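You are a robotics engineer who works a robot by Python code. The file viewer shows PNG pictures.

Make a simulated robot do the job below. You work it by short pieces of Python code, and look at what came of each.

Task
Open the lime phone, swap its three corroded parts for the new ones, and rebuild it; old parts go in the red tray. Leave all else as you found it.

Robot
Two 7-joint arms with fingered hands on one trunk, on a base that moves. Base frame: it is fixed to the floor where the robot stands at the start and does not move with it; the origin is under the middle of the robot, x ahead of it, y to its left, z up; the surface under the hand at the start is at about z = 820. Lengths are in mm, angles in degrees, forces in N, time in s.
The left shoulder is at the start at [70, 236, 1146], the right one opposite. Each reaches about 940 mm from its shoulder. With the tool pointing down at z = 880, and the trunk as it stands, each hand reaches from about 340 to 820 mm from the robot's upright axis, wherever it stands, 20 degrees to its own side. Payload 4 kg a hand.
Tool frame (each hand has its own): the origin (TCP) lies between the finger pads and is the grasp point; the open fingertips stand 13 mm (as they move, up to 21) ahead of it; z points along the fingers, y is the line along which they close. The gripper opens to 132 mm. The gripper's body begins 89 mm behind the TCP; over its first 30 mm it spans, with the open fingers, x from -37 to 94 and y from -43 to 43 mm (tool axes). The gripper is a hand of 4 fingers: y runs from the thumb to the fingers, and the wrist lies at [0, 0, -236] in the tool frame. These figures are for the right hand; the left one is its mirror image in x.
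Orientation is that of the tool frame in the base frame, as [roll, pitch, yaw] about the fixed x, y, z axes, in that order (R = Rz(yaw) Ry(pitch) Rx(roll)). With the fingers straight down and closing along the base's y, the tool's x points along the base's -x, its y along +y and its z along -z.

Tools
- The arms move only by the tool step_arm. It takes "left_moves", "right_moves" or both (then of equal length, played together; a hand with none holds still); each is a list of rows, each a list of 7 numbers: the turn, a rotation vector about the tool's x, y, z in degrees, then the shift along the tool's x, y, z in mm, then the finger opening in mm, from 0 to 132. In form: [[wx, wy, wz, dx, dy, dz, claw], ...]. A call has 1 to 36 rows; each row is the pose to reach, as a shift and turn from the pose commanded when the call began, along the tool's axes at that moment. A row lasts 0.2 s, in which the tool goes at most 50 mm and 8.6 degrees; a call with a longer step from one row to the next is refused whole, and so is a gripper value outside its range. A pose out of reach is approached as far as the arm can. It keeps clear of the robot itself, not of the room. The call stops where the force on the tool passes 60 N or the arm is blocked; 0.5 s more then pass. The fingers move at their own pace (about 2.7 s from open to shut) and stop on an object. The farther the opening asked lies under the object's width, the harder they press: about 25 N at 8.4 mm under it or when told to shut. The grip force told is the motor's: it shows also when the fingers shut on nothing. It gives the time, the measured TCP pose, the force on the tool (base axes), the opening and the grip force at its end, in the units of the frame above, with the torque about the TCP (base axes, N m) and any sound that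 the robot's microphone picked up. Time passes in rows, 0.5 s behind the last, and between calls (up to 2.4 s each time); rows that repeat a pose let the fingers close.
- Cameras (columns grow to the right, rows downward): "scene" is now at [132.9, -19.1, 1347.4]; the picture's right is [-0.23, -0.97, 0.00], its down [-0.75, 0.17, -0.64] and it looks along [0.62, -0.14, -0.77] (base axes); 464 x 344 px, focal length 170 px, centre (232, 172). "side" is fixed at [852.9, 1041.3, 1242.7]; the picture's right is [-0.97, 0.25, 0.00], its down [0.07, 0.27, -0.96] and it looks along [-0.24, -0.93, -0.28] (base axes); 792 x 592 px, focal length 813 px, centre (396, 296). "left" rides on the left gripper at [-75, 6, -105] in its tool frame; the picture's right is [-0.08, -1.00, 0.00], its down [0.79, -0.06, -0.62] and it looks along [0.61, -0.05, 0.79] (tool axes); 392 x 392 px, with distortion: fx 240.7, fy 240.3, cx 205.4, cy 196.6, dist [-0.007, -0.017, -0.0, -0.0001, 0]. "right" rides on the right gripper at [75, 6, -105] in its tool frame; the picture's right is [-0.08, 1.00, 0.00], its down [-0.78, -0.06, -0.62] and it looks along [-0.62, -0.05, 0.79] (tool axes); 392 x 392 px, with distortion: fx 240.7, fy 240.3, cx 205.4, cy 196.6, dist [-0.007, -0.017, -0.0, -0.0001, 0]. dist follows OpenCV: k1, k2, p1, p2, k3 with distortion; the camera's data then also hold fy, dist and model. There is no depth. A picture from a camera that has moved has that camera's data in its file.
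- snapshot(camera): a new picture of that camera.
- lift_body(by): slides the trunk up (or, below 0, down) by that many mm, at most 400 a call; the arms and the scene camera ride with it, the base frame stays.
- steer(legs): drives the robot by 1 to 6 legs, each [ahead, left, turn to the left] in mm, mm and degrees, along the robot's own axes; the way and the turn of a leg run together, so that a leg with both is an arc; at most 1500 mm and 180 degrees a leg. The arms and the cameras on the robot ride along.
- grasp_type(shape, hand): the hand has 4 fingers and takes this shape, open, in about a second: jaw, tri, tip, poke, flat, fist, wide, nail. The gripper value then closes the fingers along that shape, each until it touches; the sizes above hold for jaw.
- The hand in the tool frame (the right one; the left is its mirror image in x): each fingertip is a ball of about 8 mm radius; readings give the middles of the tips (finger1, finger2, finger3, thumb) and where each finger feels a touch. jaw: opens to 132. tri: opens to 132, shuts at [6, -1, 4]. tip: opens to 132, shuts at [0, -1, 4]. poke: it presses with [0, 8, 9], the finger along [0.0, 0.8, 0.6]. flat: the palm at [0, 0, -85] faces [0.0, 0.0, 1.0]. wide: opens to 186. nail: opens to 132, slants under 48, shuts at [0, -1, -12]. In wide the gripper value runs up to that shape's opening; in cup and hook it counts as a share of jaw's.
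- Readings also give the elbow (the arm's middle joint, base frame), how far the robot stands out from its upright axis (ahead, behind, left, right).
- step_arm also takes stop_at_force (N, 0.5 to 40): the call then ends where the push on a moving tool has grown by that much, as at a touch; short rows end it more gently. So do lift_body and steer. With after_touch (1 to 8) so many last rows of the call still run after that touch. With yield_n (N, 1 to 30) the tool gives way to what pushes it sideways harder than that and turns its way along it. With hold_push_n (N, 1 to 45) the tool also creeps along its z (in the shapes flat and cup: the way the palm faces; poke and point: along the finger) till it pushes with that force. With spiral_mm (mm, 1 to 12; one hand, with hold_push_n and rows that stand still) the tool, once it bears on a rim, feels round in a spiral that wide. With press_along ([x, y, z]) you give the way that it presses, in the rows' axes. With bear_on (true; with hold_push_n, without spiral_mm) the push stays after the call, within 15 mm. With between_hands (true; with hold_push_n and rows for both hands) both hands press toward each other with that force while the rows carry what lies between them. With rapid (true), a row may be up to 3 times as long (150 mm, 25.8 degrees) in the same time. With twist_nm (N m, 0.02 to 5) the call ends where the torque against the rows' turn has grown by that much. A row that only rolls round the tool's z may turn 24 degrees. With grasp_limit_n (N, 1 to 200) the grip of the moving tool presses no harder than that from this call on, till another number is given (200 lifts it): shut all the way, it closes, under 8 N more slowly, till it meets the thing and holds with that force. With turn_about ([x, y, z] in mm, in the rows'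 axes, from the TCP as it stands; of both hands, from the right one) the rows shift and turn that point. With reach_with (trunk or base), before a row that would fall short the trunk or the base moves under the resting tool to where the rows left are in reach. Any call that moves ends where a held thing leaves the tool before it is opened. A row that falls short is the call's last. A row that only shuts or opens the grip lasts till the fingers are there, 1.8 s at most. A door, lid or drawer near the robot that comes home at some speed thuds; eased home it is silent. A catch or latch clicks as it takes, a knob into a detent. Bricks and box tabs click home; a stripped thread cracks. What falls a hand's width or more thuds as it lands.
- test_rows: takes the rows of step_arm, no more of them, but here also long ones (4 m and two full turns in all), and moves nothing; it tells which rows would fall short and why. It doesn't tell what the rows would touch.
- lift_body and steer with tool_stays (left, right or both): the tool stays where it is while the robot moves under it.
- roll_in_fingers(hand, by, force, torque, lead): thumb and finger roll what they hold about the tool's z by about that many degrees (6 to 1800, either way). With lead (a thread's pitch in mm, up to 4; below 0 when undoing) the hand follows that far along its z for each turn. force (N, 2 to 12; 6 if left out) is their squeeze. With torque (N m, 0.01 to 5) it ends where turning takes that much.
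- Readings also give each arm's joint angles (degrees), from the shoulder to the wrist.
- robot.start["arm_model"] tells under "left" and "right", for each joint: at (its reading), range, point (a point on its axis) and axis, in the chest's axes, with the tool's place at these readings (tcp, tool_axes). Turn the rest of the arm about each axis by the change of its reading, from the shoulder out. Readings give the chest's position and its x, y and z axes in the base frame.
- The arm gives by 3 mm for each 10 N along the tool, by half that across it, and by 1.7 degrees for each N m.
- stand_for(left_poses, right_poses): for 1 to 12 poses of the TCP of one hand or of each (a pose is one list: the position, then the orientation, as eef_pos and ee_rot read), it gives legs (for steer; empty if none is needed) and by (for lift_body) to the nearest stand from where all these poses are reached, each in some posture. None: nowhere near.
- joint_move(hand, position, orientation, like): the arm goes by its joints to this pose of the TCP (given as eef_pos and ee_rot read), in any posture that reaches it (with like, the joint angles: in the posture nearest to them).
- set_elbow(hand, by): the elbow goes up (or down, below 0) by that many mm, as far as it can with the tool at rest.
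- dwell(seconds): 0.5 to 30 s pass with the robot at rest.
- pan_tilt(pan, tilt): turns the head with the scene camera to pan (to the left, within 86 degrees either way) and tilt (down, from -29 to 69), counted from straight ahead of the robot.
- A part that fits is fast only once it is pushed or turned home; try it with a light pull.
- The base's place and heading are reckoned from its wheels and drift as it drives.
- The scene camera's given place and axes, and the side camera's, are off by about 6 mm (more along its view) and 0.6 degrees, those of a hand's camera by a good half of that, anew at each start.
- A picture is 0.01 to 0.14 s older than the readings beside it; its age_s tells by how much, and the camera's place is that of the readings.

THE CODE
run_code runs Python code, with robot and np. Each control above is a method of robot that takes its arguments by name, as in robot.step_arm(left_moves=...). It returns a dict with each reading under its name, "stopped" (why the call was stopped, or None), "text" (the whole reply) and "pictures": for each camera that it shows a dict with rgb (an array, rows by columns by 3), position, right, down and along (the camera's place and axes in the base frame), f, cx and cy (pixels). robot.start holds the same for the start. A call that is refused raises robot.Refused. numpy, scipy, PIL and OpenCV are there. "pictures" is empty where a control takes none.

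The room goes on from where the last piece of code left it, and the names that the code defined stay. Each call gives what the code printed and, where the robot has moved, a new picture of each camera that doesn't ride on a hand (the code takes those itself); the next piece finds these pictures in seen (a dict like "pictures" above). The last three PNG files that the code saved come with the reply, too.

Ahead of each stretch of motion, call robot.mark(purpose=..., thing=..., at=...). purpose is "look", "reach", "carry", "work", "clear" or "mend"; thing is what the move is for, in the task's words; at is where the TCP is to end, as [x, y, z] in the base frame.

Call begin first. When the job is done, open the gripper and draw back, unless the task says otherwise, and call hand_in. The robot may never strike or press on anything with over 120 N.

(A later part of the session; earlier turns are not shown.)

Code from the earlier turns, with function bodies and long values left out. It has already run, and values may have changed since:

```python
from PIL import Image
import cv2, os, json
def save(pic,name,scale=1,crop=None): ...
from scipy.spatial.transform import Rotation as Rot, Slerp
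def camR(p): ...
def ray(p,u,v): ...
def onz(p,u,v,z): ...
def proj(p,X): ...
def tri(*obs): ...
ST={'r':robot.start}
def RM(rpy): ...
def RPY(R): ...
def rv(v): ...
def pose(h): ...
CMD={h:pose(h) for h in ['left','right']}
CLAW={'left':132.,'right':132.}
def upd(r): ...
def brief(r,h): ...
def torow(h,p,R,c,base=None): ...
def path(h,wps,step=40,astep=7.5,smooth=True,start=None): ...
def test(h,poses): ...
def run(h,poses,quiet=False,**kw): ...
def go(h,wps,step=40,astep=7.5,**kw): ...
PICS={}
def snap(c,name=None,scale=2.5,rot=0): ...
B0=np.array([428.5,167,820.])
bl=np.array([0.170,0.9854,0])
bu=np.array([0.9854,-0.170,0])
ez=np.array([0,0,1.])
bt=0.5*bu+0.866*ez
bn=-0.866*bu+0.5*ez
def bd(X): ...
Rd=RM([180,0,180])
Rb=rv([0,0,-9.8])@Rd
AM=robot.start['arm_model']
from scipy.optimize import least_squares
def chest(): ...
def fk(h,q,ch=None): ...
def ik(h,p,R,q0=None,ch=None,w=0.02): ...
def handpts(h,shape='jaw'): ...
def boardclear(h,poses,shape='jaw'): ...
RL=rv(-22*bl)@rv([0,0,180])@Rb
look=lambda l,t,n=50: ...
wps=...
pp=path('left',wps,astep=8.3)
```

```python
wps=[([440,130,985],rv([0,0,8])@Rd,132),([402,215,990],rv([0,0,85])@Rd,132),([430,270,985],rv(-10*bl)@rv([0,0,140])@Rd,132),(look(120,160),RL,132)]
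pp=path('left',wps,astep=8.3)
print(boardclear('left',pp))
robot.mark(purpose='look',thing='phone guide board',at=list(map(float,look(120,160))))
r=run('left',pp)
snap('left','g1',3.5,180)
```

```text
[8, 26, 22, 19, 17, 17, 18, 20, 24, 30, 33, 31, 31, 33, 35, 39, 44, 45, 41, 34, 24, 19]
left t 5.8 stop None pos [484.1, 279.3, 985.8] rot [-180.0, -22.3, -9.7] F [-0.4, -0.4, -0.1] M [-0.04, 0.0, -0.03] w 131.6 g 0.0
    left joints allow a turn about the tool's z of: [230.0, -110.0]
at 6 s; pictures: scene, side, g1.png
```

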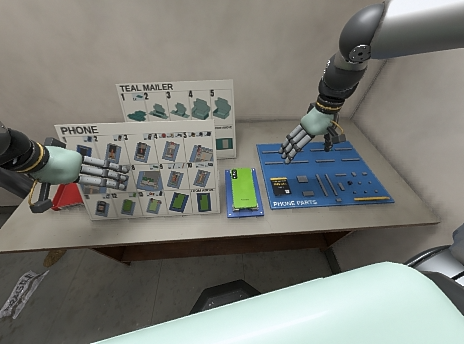

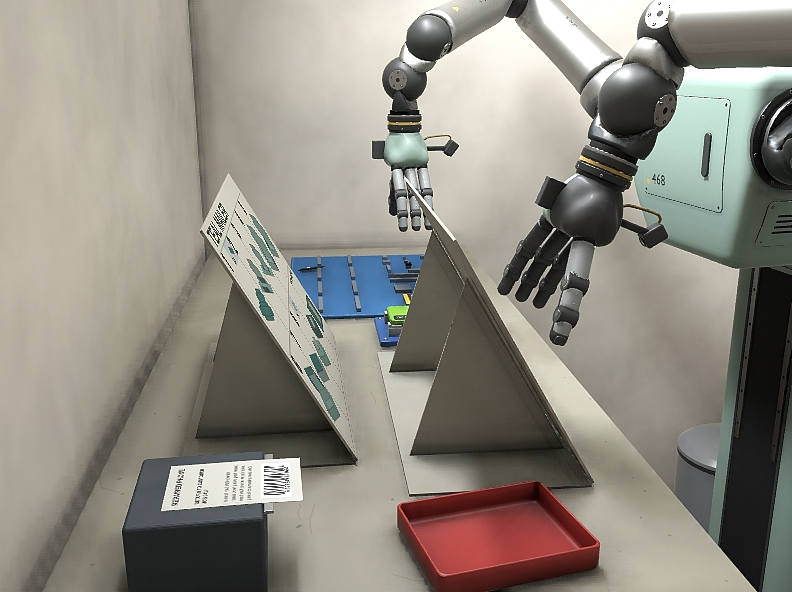

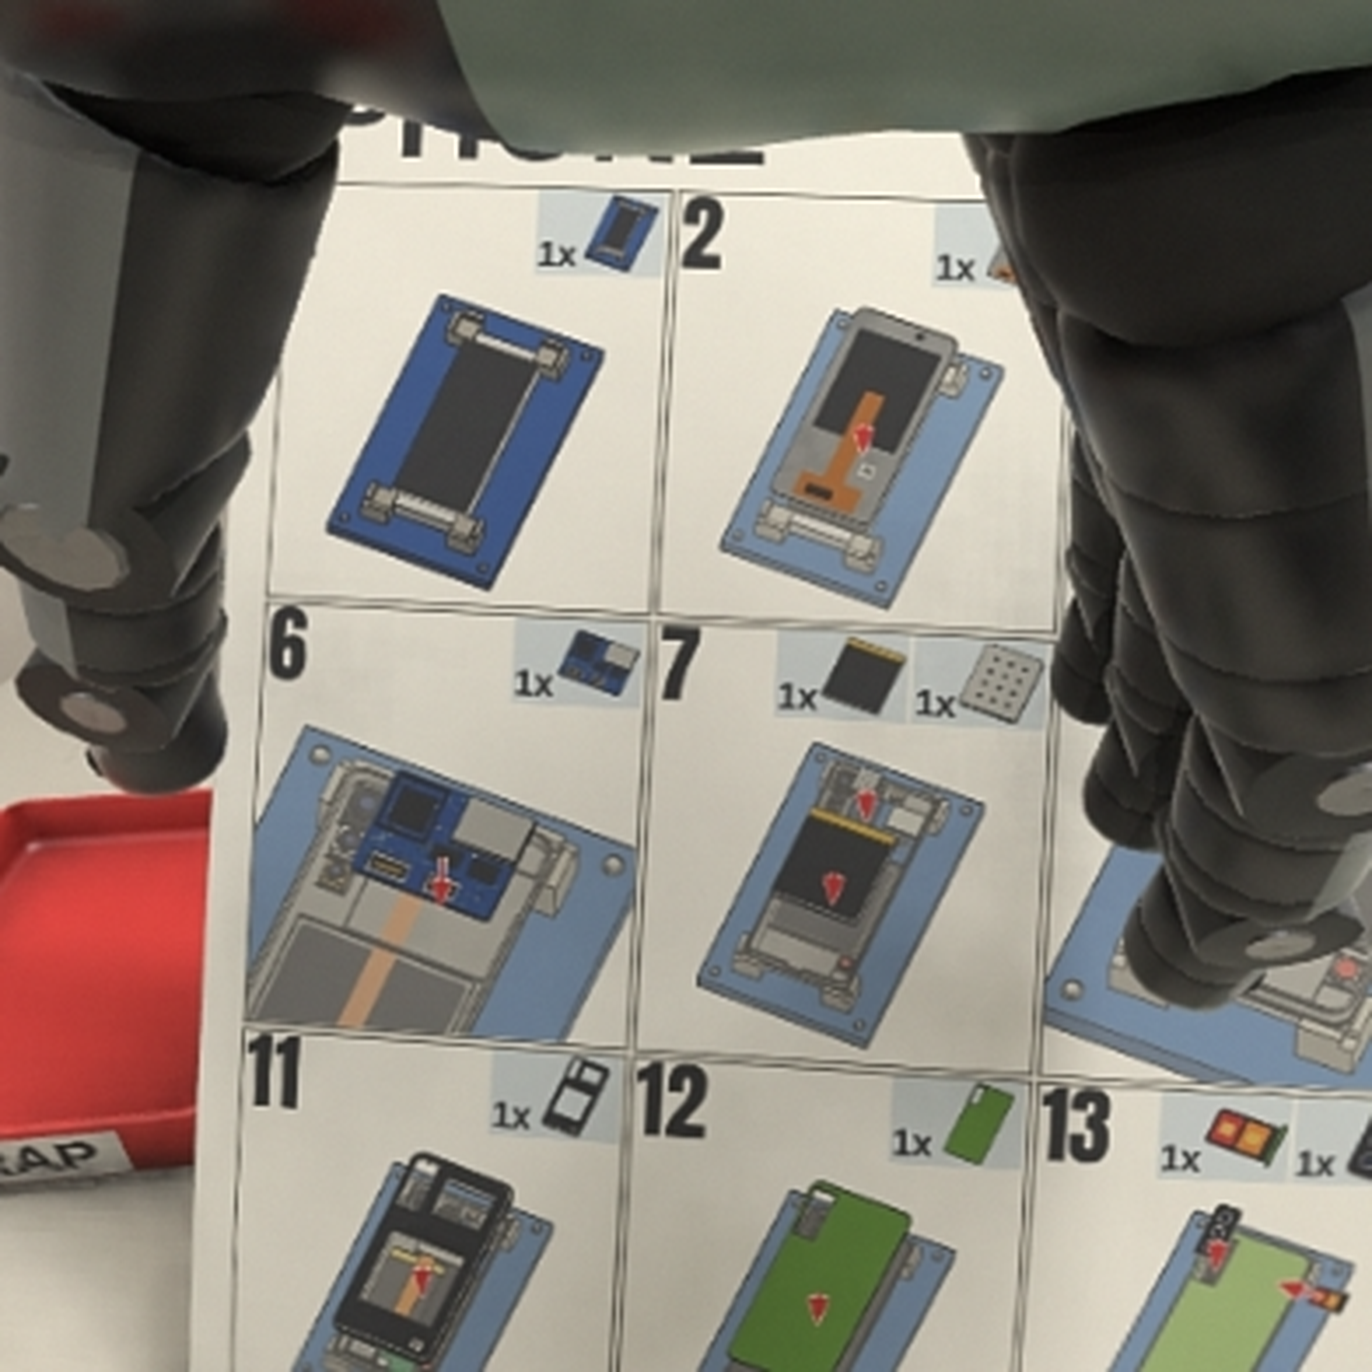

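```python
save(PICS['g1'],'g1b.png',1)
im=Image.open('g1b.png').rotate(180).crop((60,280,392,392)); im.resize((im.width*5,im.height*5),Image.LANCZOS).save('g1b.png')
robot.mark(purpose='look',thing='phone guide board',at=list(map(float,look(5,130,45))))
r=go('left',[(look(5,130,45),RL,132)])
snap('left','g2',3.5,180)
robot.mark(purpose='look',thing='phone guide board',at=list(map(float,look(-125,165,42))))
r=go('left',[(look(-125,165,42),RL,132)])
snap('left','g3',3.5,180)
```

```text
left t 7.2 stop None pos [453.8, 168.5, 956.8] rot [-180.0, -22.3, -9.7] F [0.3, -0.9, 0.1] M [0.01, -0.01, -0.03] w 131.6 g 0.1
    left joints allow a turn about the tool's z of: [250.0, -90.0]
left t 9.4 stop None pos [452.6, 37.0, 985.3] rot [-180.0, -22.2, -9.7] F [-1.1, -0.2, 0.5] M [-0.02, 0.03, 0.02] w 131.6 g 0.0
    left joints allow a turn about the tool's z of: [270.0, -70.0]
at 9 s; pictures: scene, side, g1b.png, g2.png, g3.png
```

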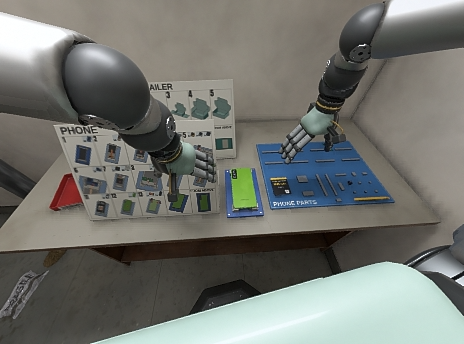

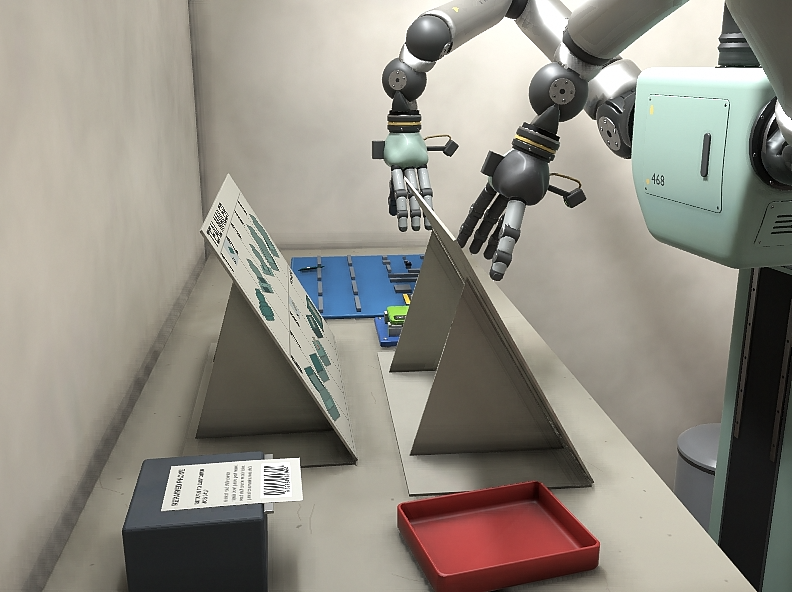

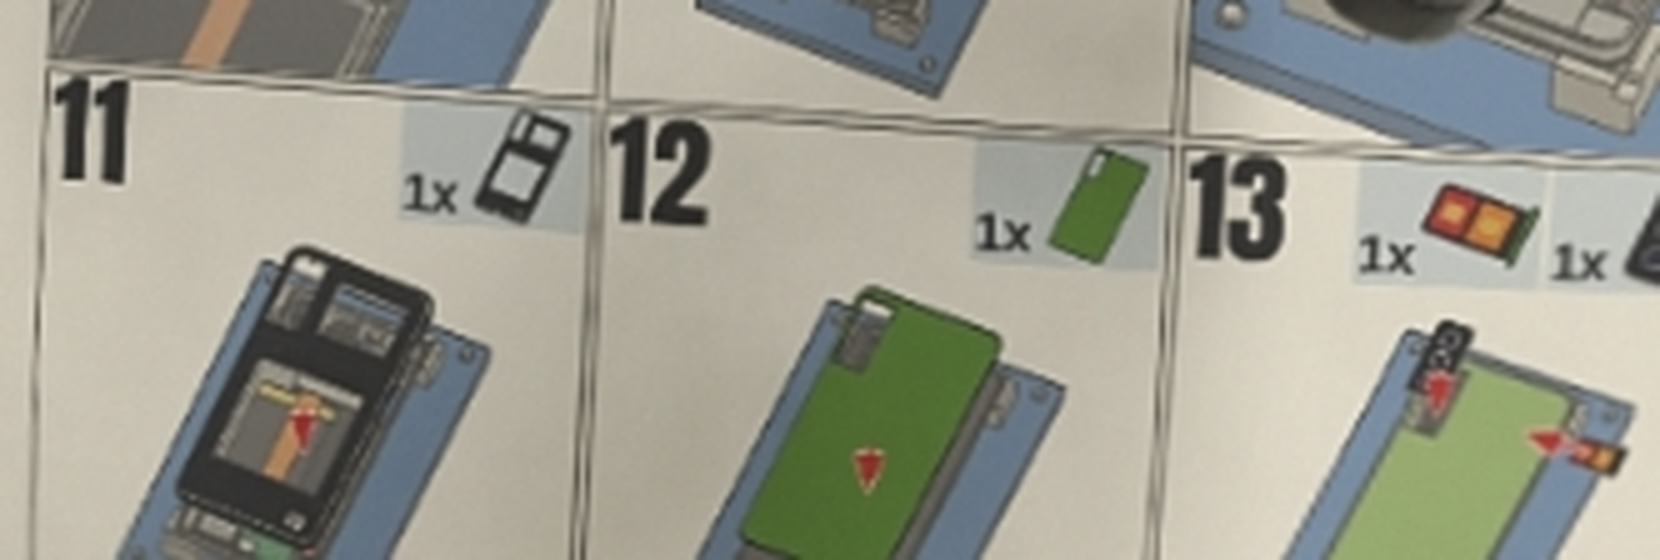

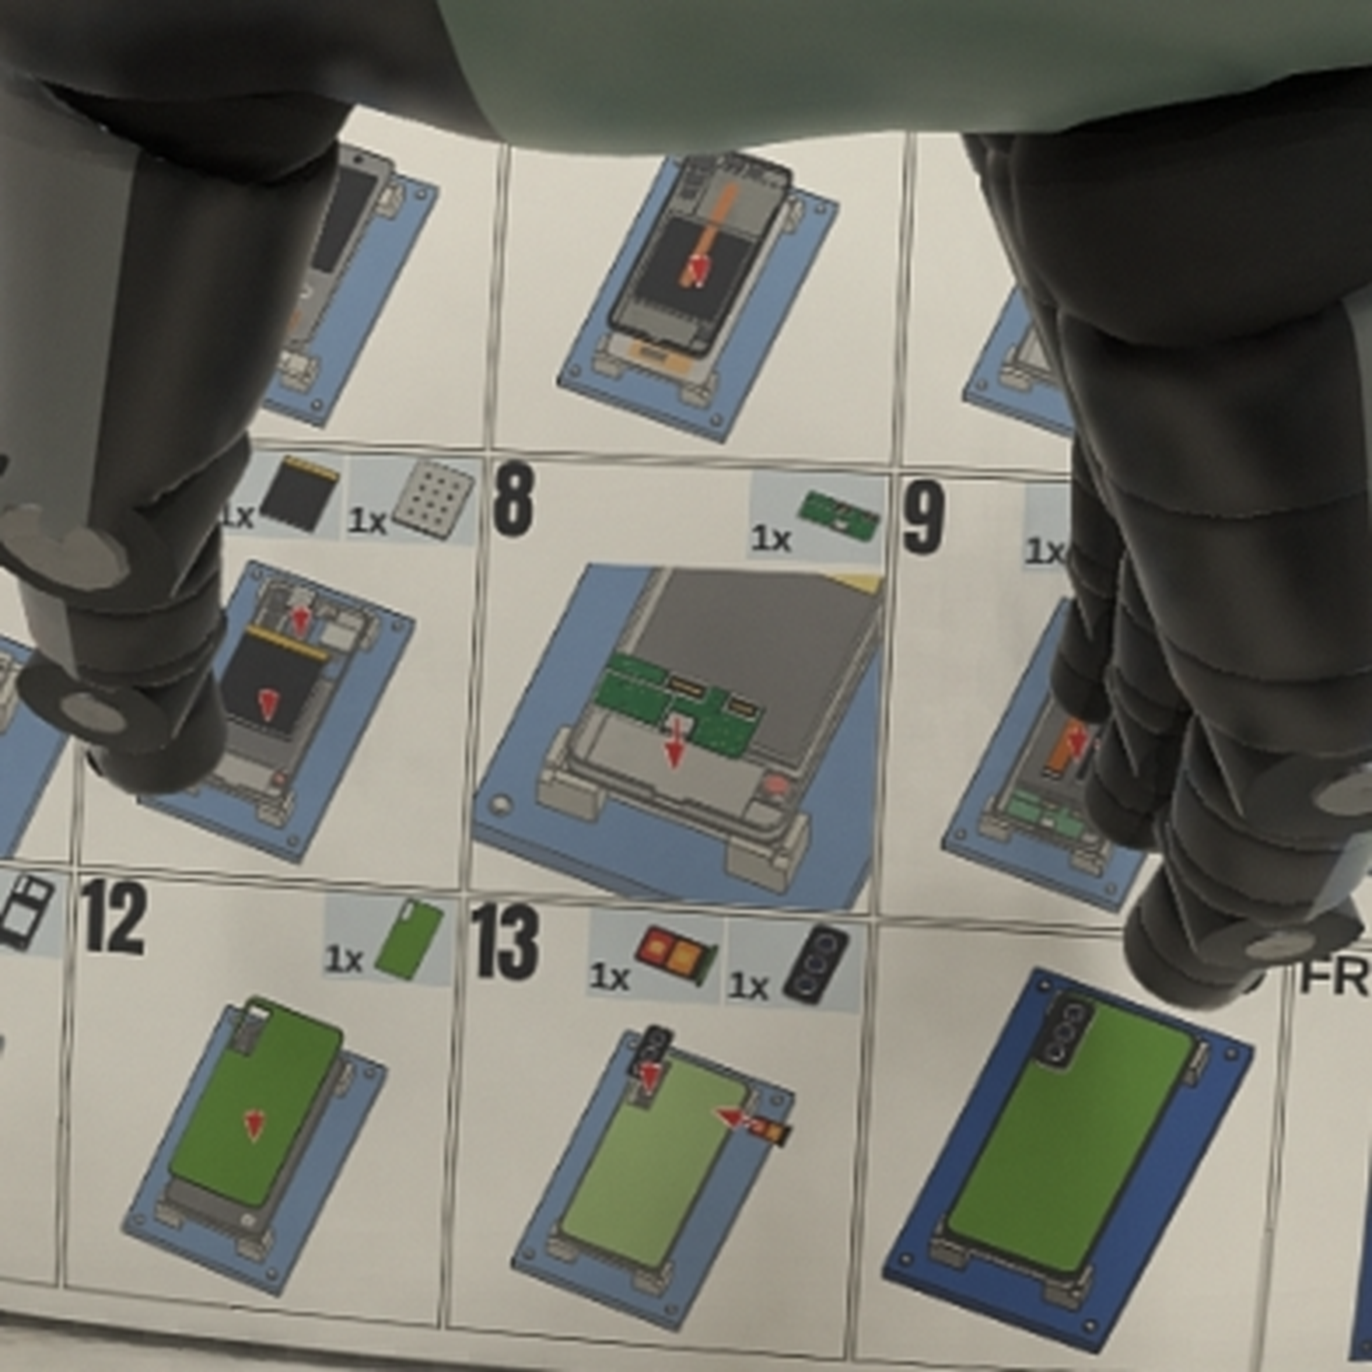

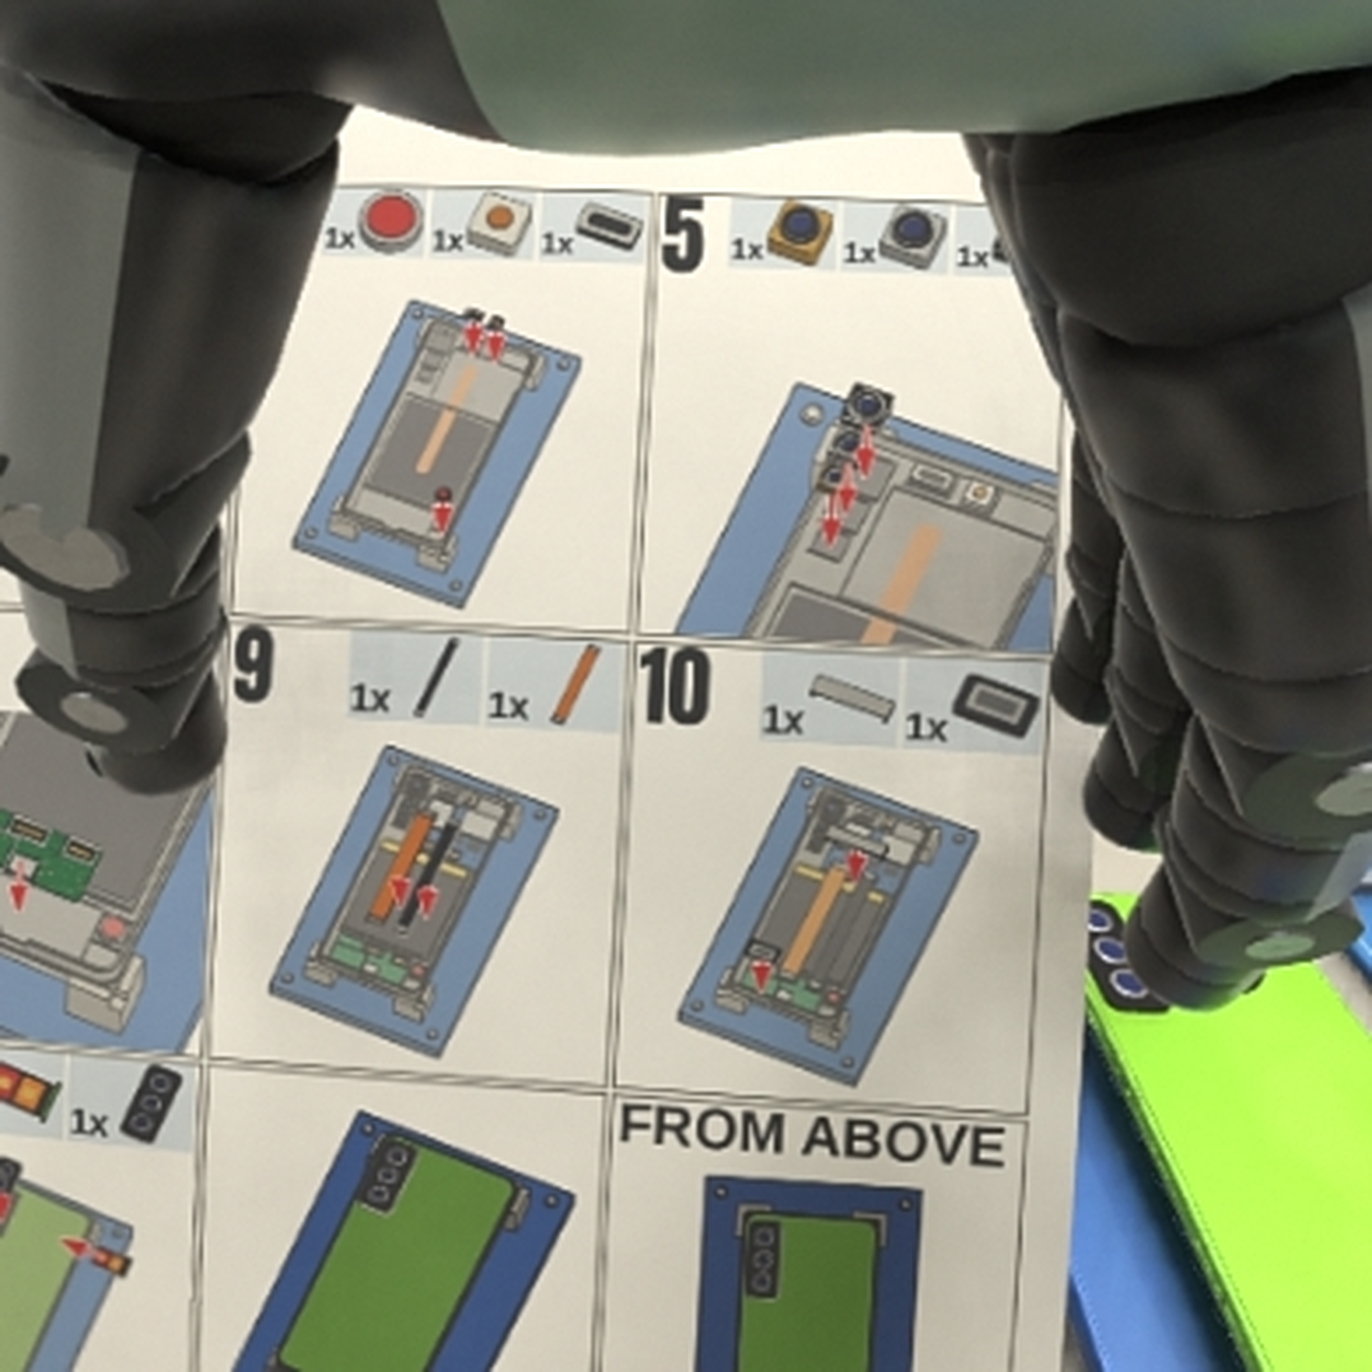

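```python
snap('right','r0',2)
def Ryaw(a): return rv([0,0,a])@Rb   # a=0: camera of right hand on robot side; 90: on the right; 180: far side
PC=np.array([465,-135.5,0])
def UL(u,l,z): return PC+u*bu+l*bl+z*ez
tgt=UL(0,-65,915)
pp=path('right',[(tgt,Ryaw(90),132)],astep=8.3)
print(test('right',pp),boardclear('right',pp))
robot.mark(purpose='reach',thing='lime phone',at=list(map(float,tgt)))
r=run('right',pp)
print(r['right_joint angles'])
snap('right','r1',3.5)
```

```text
every row is in reach
right fingertips at the last pose, as now bent (base frame): [[376.0, -209.0, 912.0], [380.0, -186.0, 912.0], [384.0, -164.0, 912.0], [527.0, -212.0, 913.0]] [185, 171, 159, 147, 138, 130, 125, 121, 119, 108, 99]
right t 12.6 stop None pos [453.5, -200.3, 916.7] rot [179.8, -0.1, -100.1] F [0.2, -0.6, -0.7] M [-0.02, -0.01, 0.0] w 132.0 g 0.0
    right joints allow a turn about the tool's z of: [170.0, -170.0]
[-46.0, 143.8, 49.4, 122.3, -62.2, 23.0, -0.7]
at 13 s; pictures: scene, side, r0.png, r1.png
```

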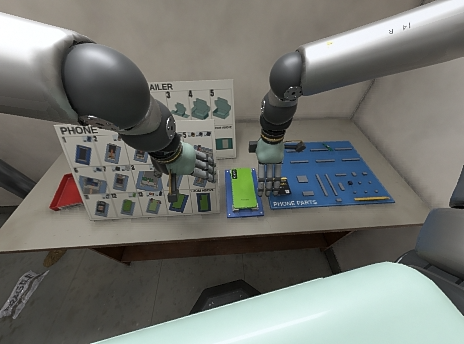

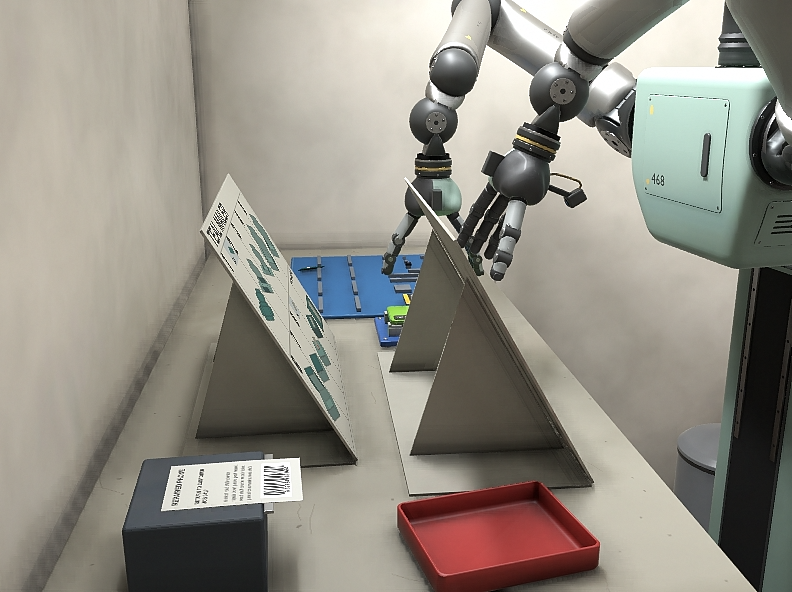

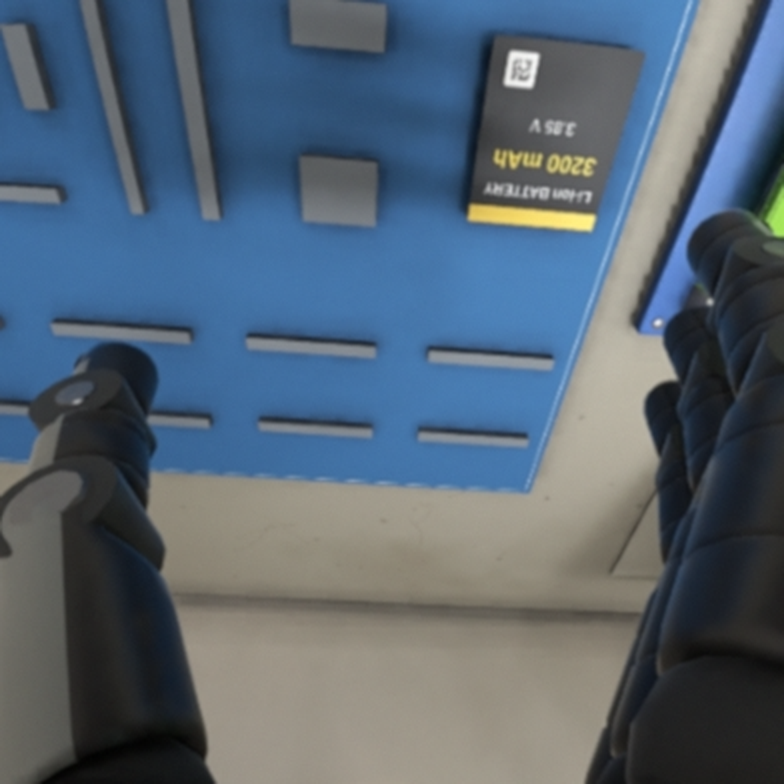

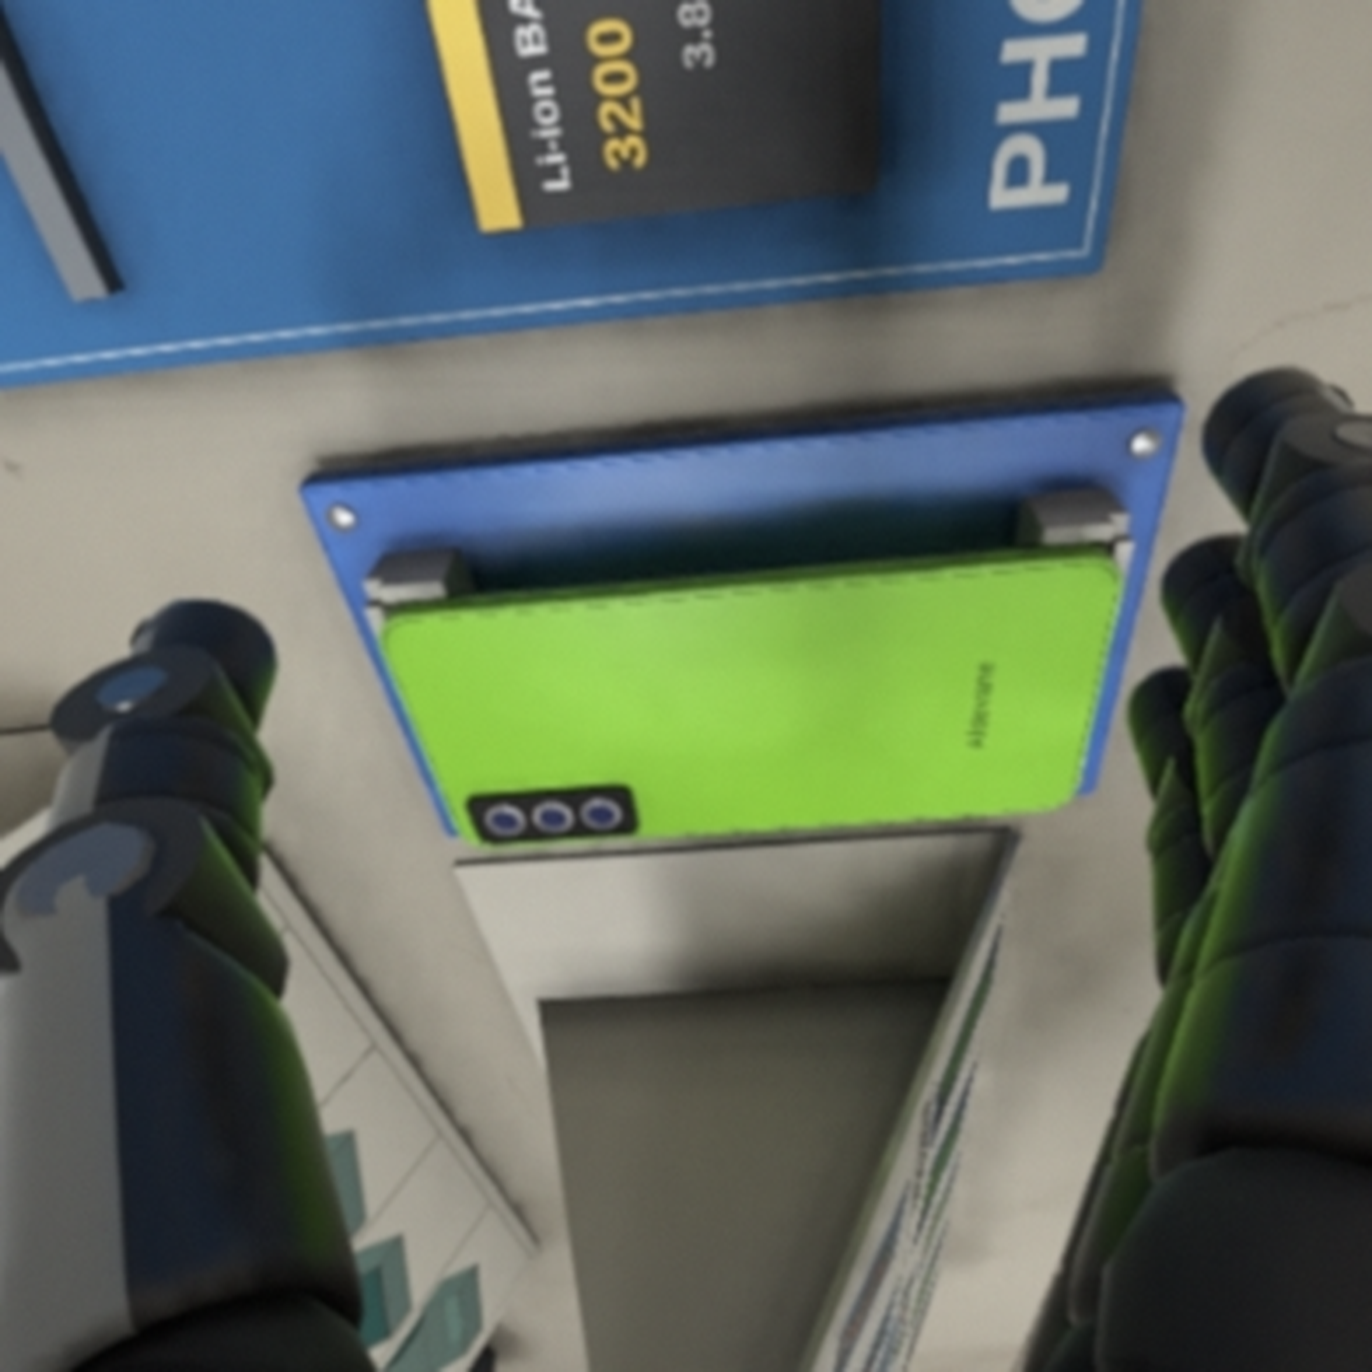

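```python
def snapavg(c,name,n=6):
    ps=[robot.snapshot(camera=c)['pictures'][c] for i in range(n)]
    p=dict(ps[-1]); A=np.array([np.asarray(q['rgb'],float) for q in ps]); p['rgb']=A.mean(0); p['sd']=A.std(0).mean()
    if c in CMD: p['tcp']=pose(c)
    p['cam']=c; p['r']=ST['r']; PICS[name]=p; return p
def sharp(a,s=1.0,k=1.2):
    a=np.asarray(a,float); return np.clip(a+k*(a-cv2.GaussianBlur(a,(0,0),s)),0,255)
from PIL import ImageDraw
def zoom(p,box,scale,name,k=1.0,gamma=1.0,grid=10,pts=None):
    if isinstance(p,str): p=PICS[p]
    a=sharp(p['rgb'],1.2,k) if k else np.asarray(p['rgb'],float)
    a=255*(a/255)**gamma
    x0,y0,x1,y1=box
    im=Image.fromarray(a.astype(np.uint8)).crop(box).resize(((x1-x0)*scale,(y1-y0)*scale),Image.BICUBIC)
    d=ImageDraw.Draw(im)
    if grid:
        for x in range((x0//grid+1)*grid,x1,grid): d.line([((x-x0)*scale,0),((x-x0)*scale,8)],fill='red'); d.text(((x-x0)*scale+2,8),str(x),fill='red')
        for y in range((y0//grid+1)*grid,y1,grid): d.line([(0,(y-y0)*scale),(8,(y-y0)*scale)],fill='red'); d.text((9,(y-y0)*scale-5),str(y),fill='red')
    if pts is not None:
        for u,v in pts:
            X,Y=(u-x0)*scale,(v-y0)*scale; d.line([(X-4,Y),(X+4,Y)],fill='red'); d.line([(X,Y-4),(X,Y+4)],fill='red')
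    im.save(name+'.png')
p=snapavg('right','r1'); print(p['sd'],p['position'])
zoom('r1',(80,100,220,255),10,'a',gamma=0.8)
zoom('r1',(210,100,350,255),10,'b',gamma=0.8)
p=snapavg('left','l1'); print(p['sd'])
zoom('l1',(0,0,100,150),9,'c',k=0.3)
```

```text
5.3935429513194375 [ 435.4 -272.9 1021.8]
6.144304721639949
at 13 s; pictures: a.png, b.png, c.png
```

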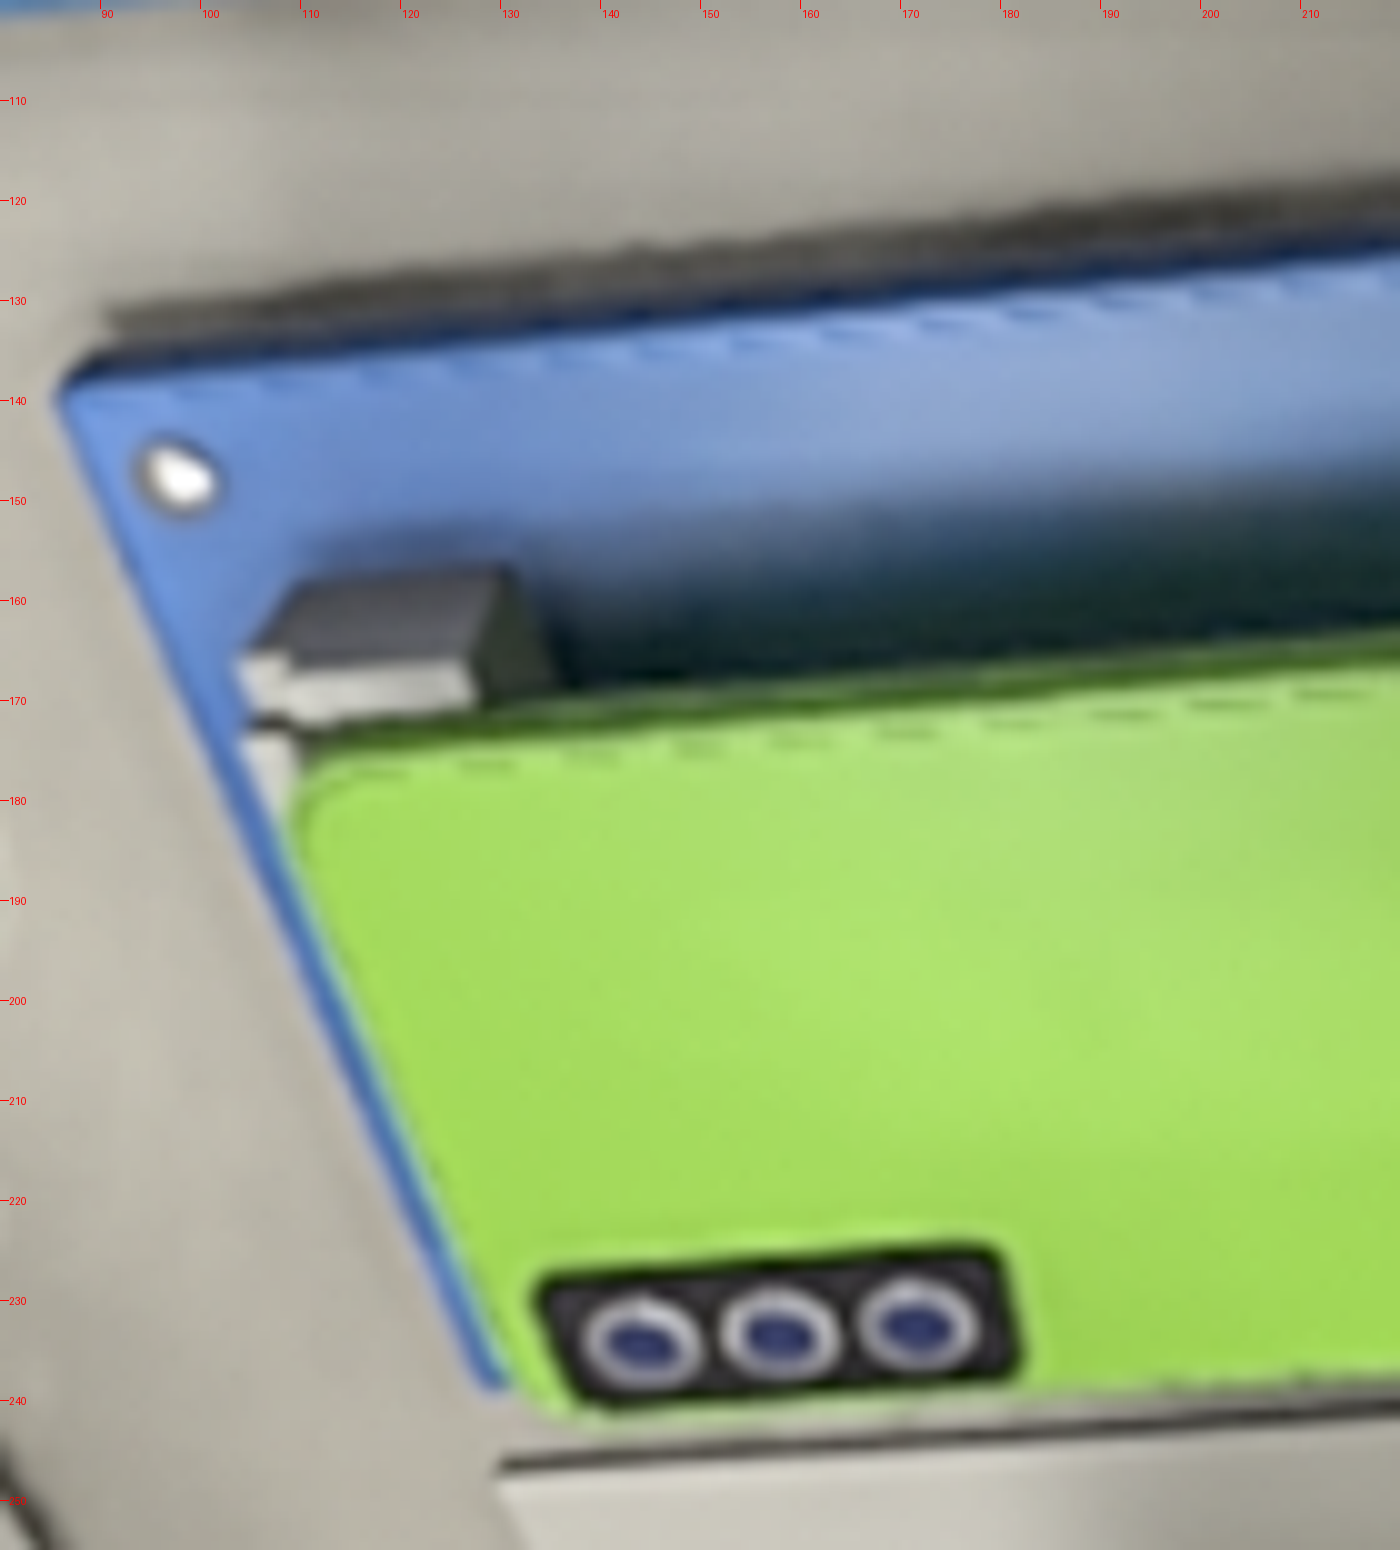

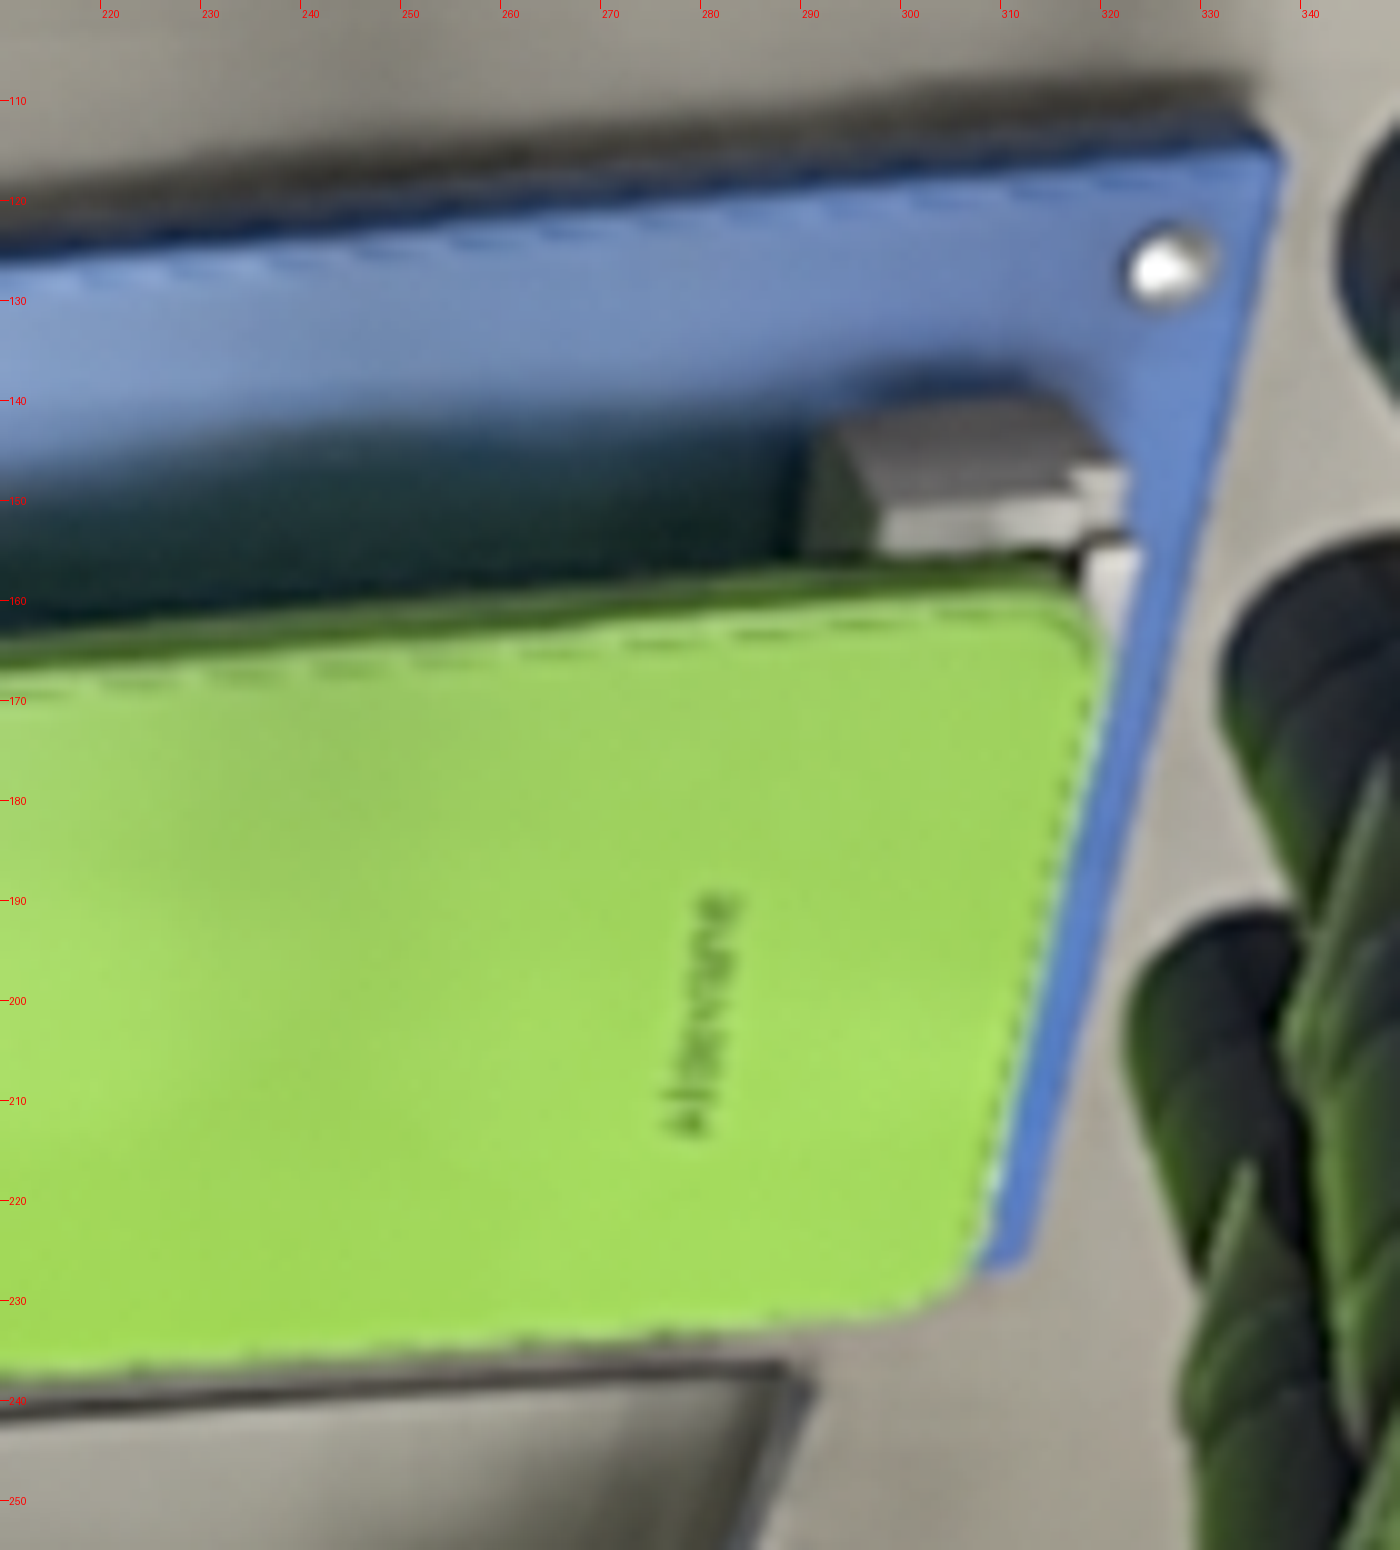

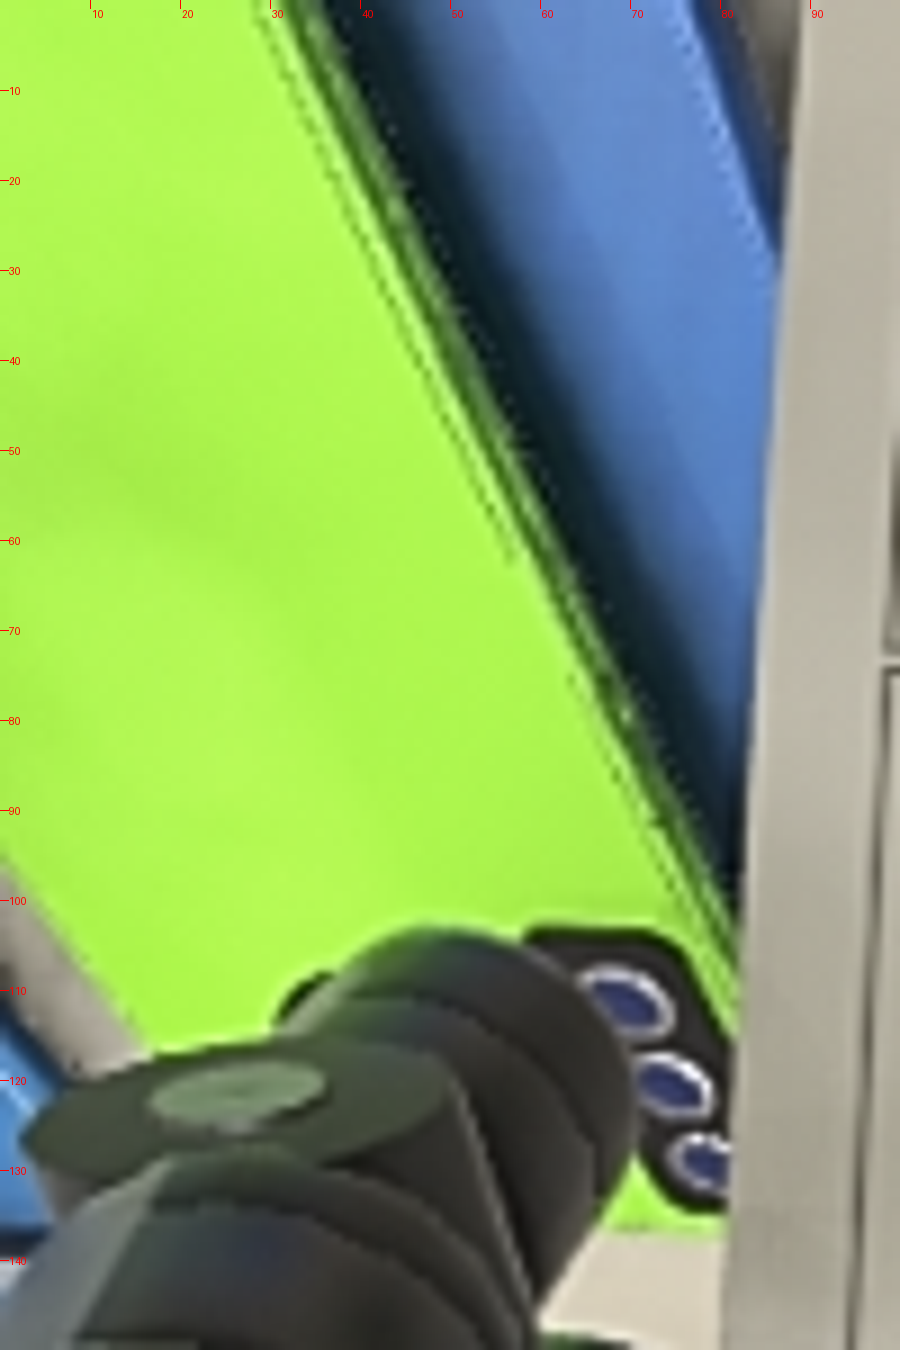

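```python
p=PICS['r1']
for nm,u,v,z in [('lens1',144.2,234.3,848),('lens2',157.8,233.6,848),('lens3',171.6,232.6,848),('scr',98,147.7,830),('scr',326.8,126.8,830)]:
    print(nm,onz(p,u,v,z))
print(tri((PICS['r1'],171.6,232.6),(PICS['l1'],69.7,111.4)),tri((PICS['r1'],157.8,233.6),(PICS['l1'],74.7,120.6)))
robot.mark(purpose='reach',thing='camera lens cover',at=[525,-120,900])
r=upd(robot.grasp_type(shape='nail',hand='right')); brief(r,'right'); print(r['right_fingertips'],r['right_shape'])
snapavg('right','r2'); zoom('r2',(0,0,392,392),3,'a',grid=20)
```

```text
lens1 [ 542.48 -109.48  848.  ]
lens2 [ 528.4  -106.87  848.  ]
lens3 [ 514.05 -104.63  848.  ]
scr [ 548.79 -204.15  830.  ]
scr [ 356.08 -173.55  830.  ]
(array([ 505.38, -116.34,  857.17]), [4.21, 4.21]) (array([ 518.56, -118.6 ,  857.03]), [4.51, 4.51])
right t 13.5 stop None pos [451.3, -200.1, 916.1] rot [-180.0, -0.1, -99.7] F [-0.2, -0.5, -0.3] M [0.01, 0.0, -0.03] w 132.1 g 0.0
[[23.2, 101.8, -10.2], [0.1, 73.7, 4.8], [-22.5, 100.3, -11.1], [-0.4, -76.5, 4.1]] nail
at 14 s; pictures: scene, side, a.png
```

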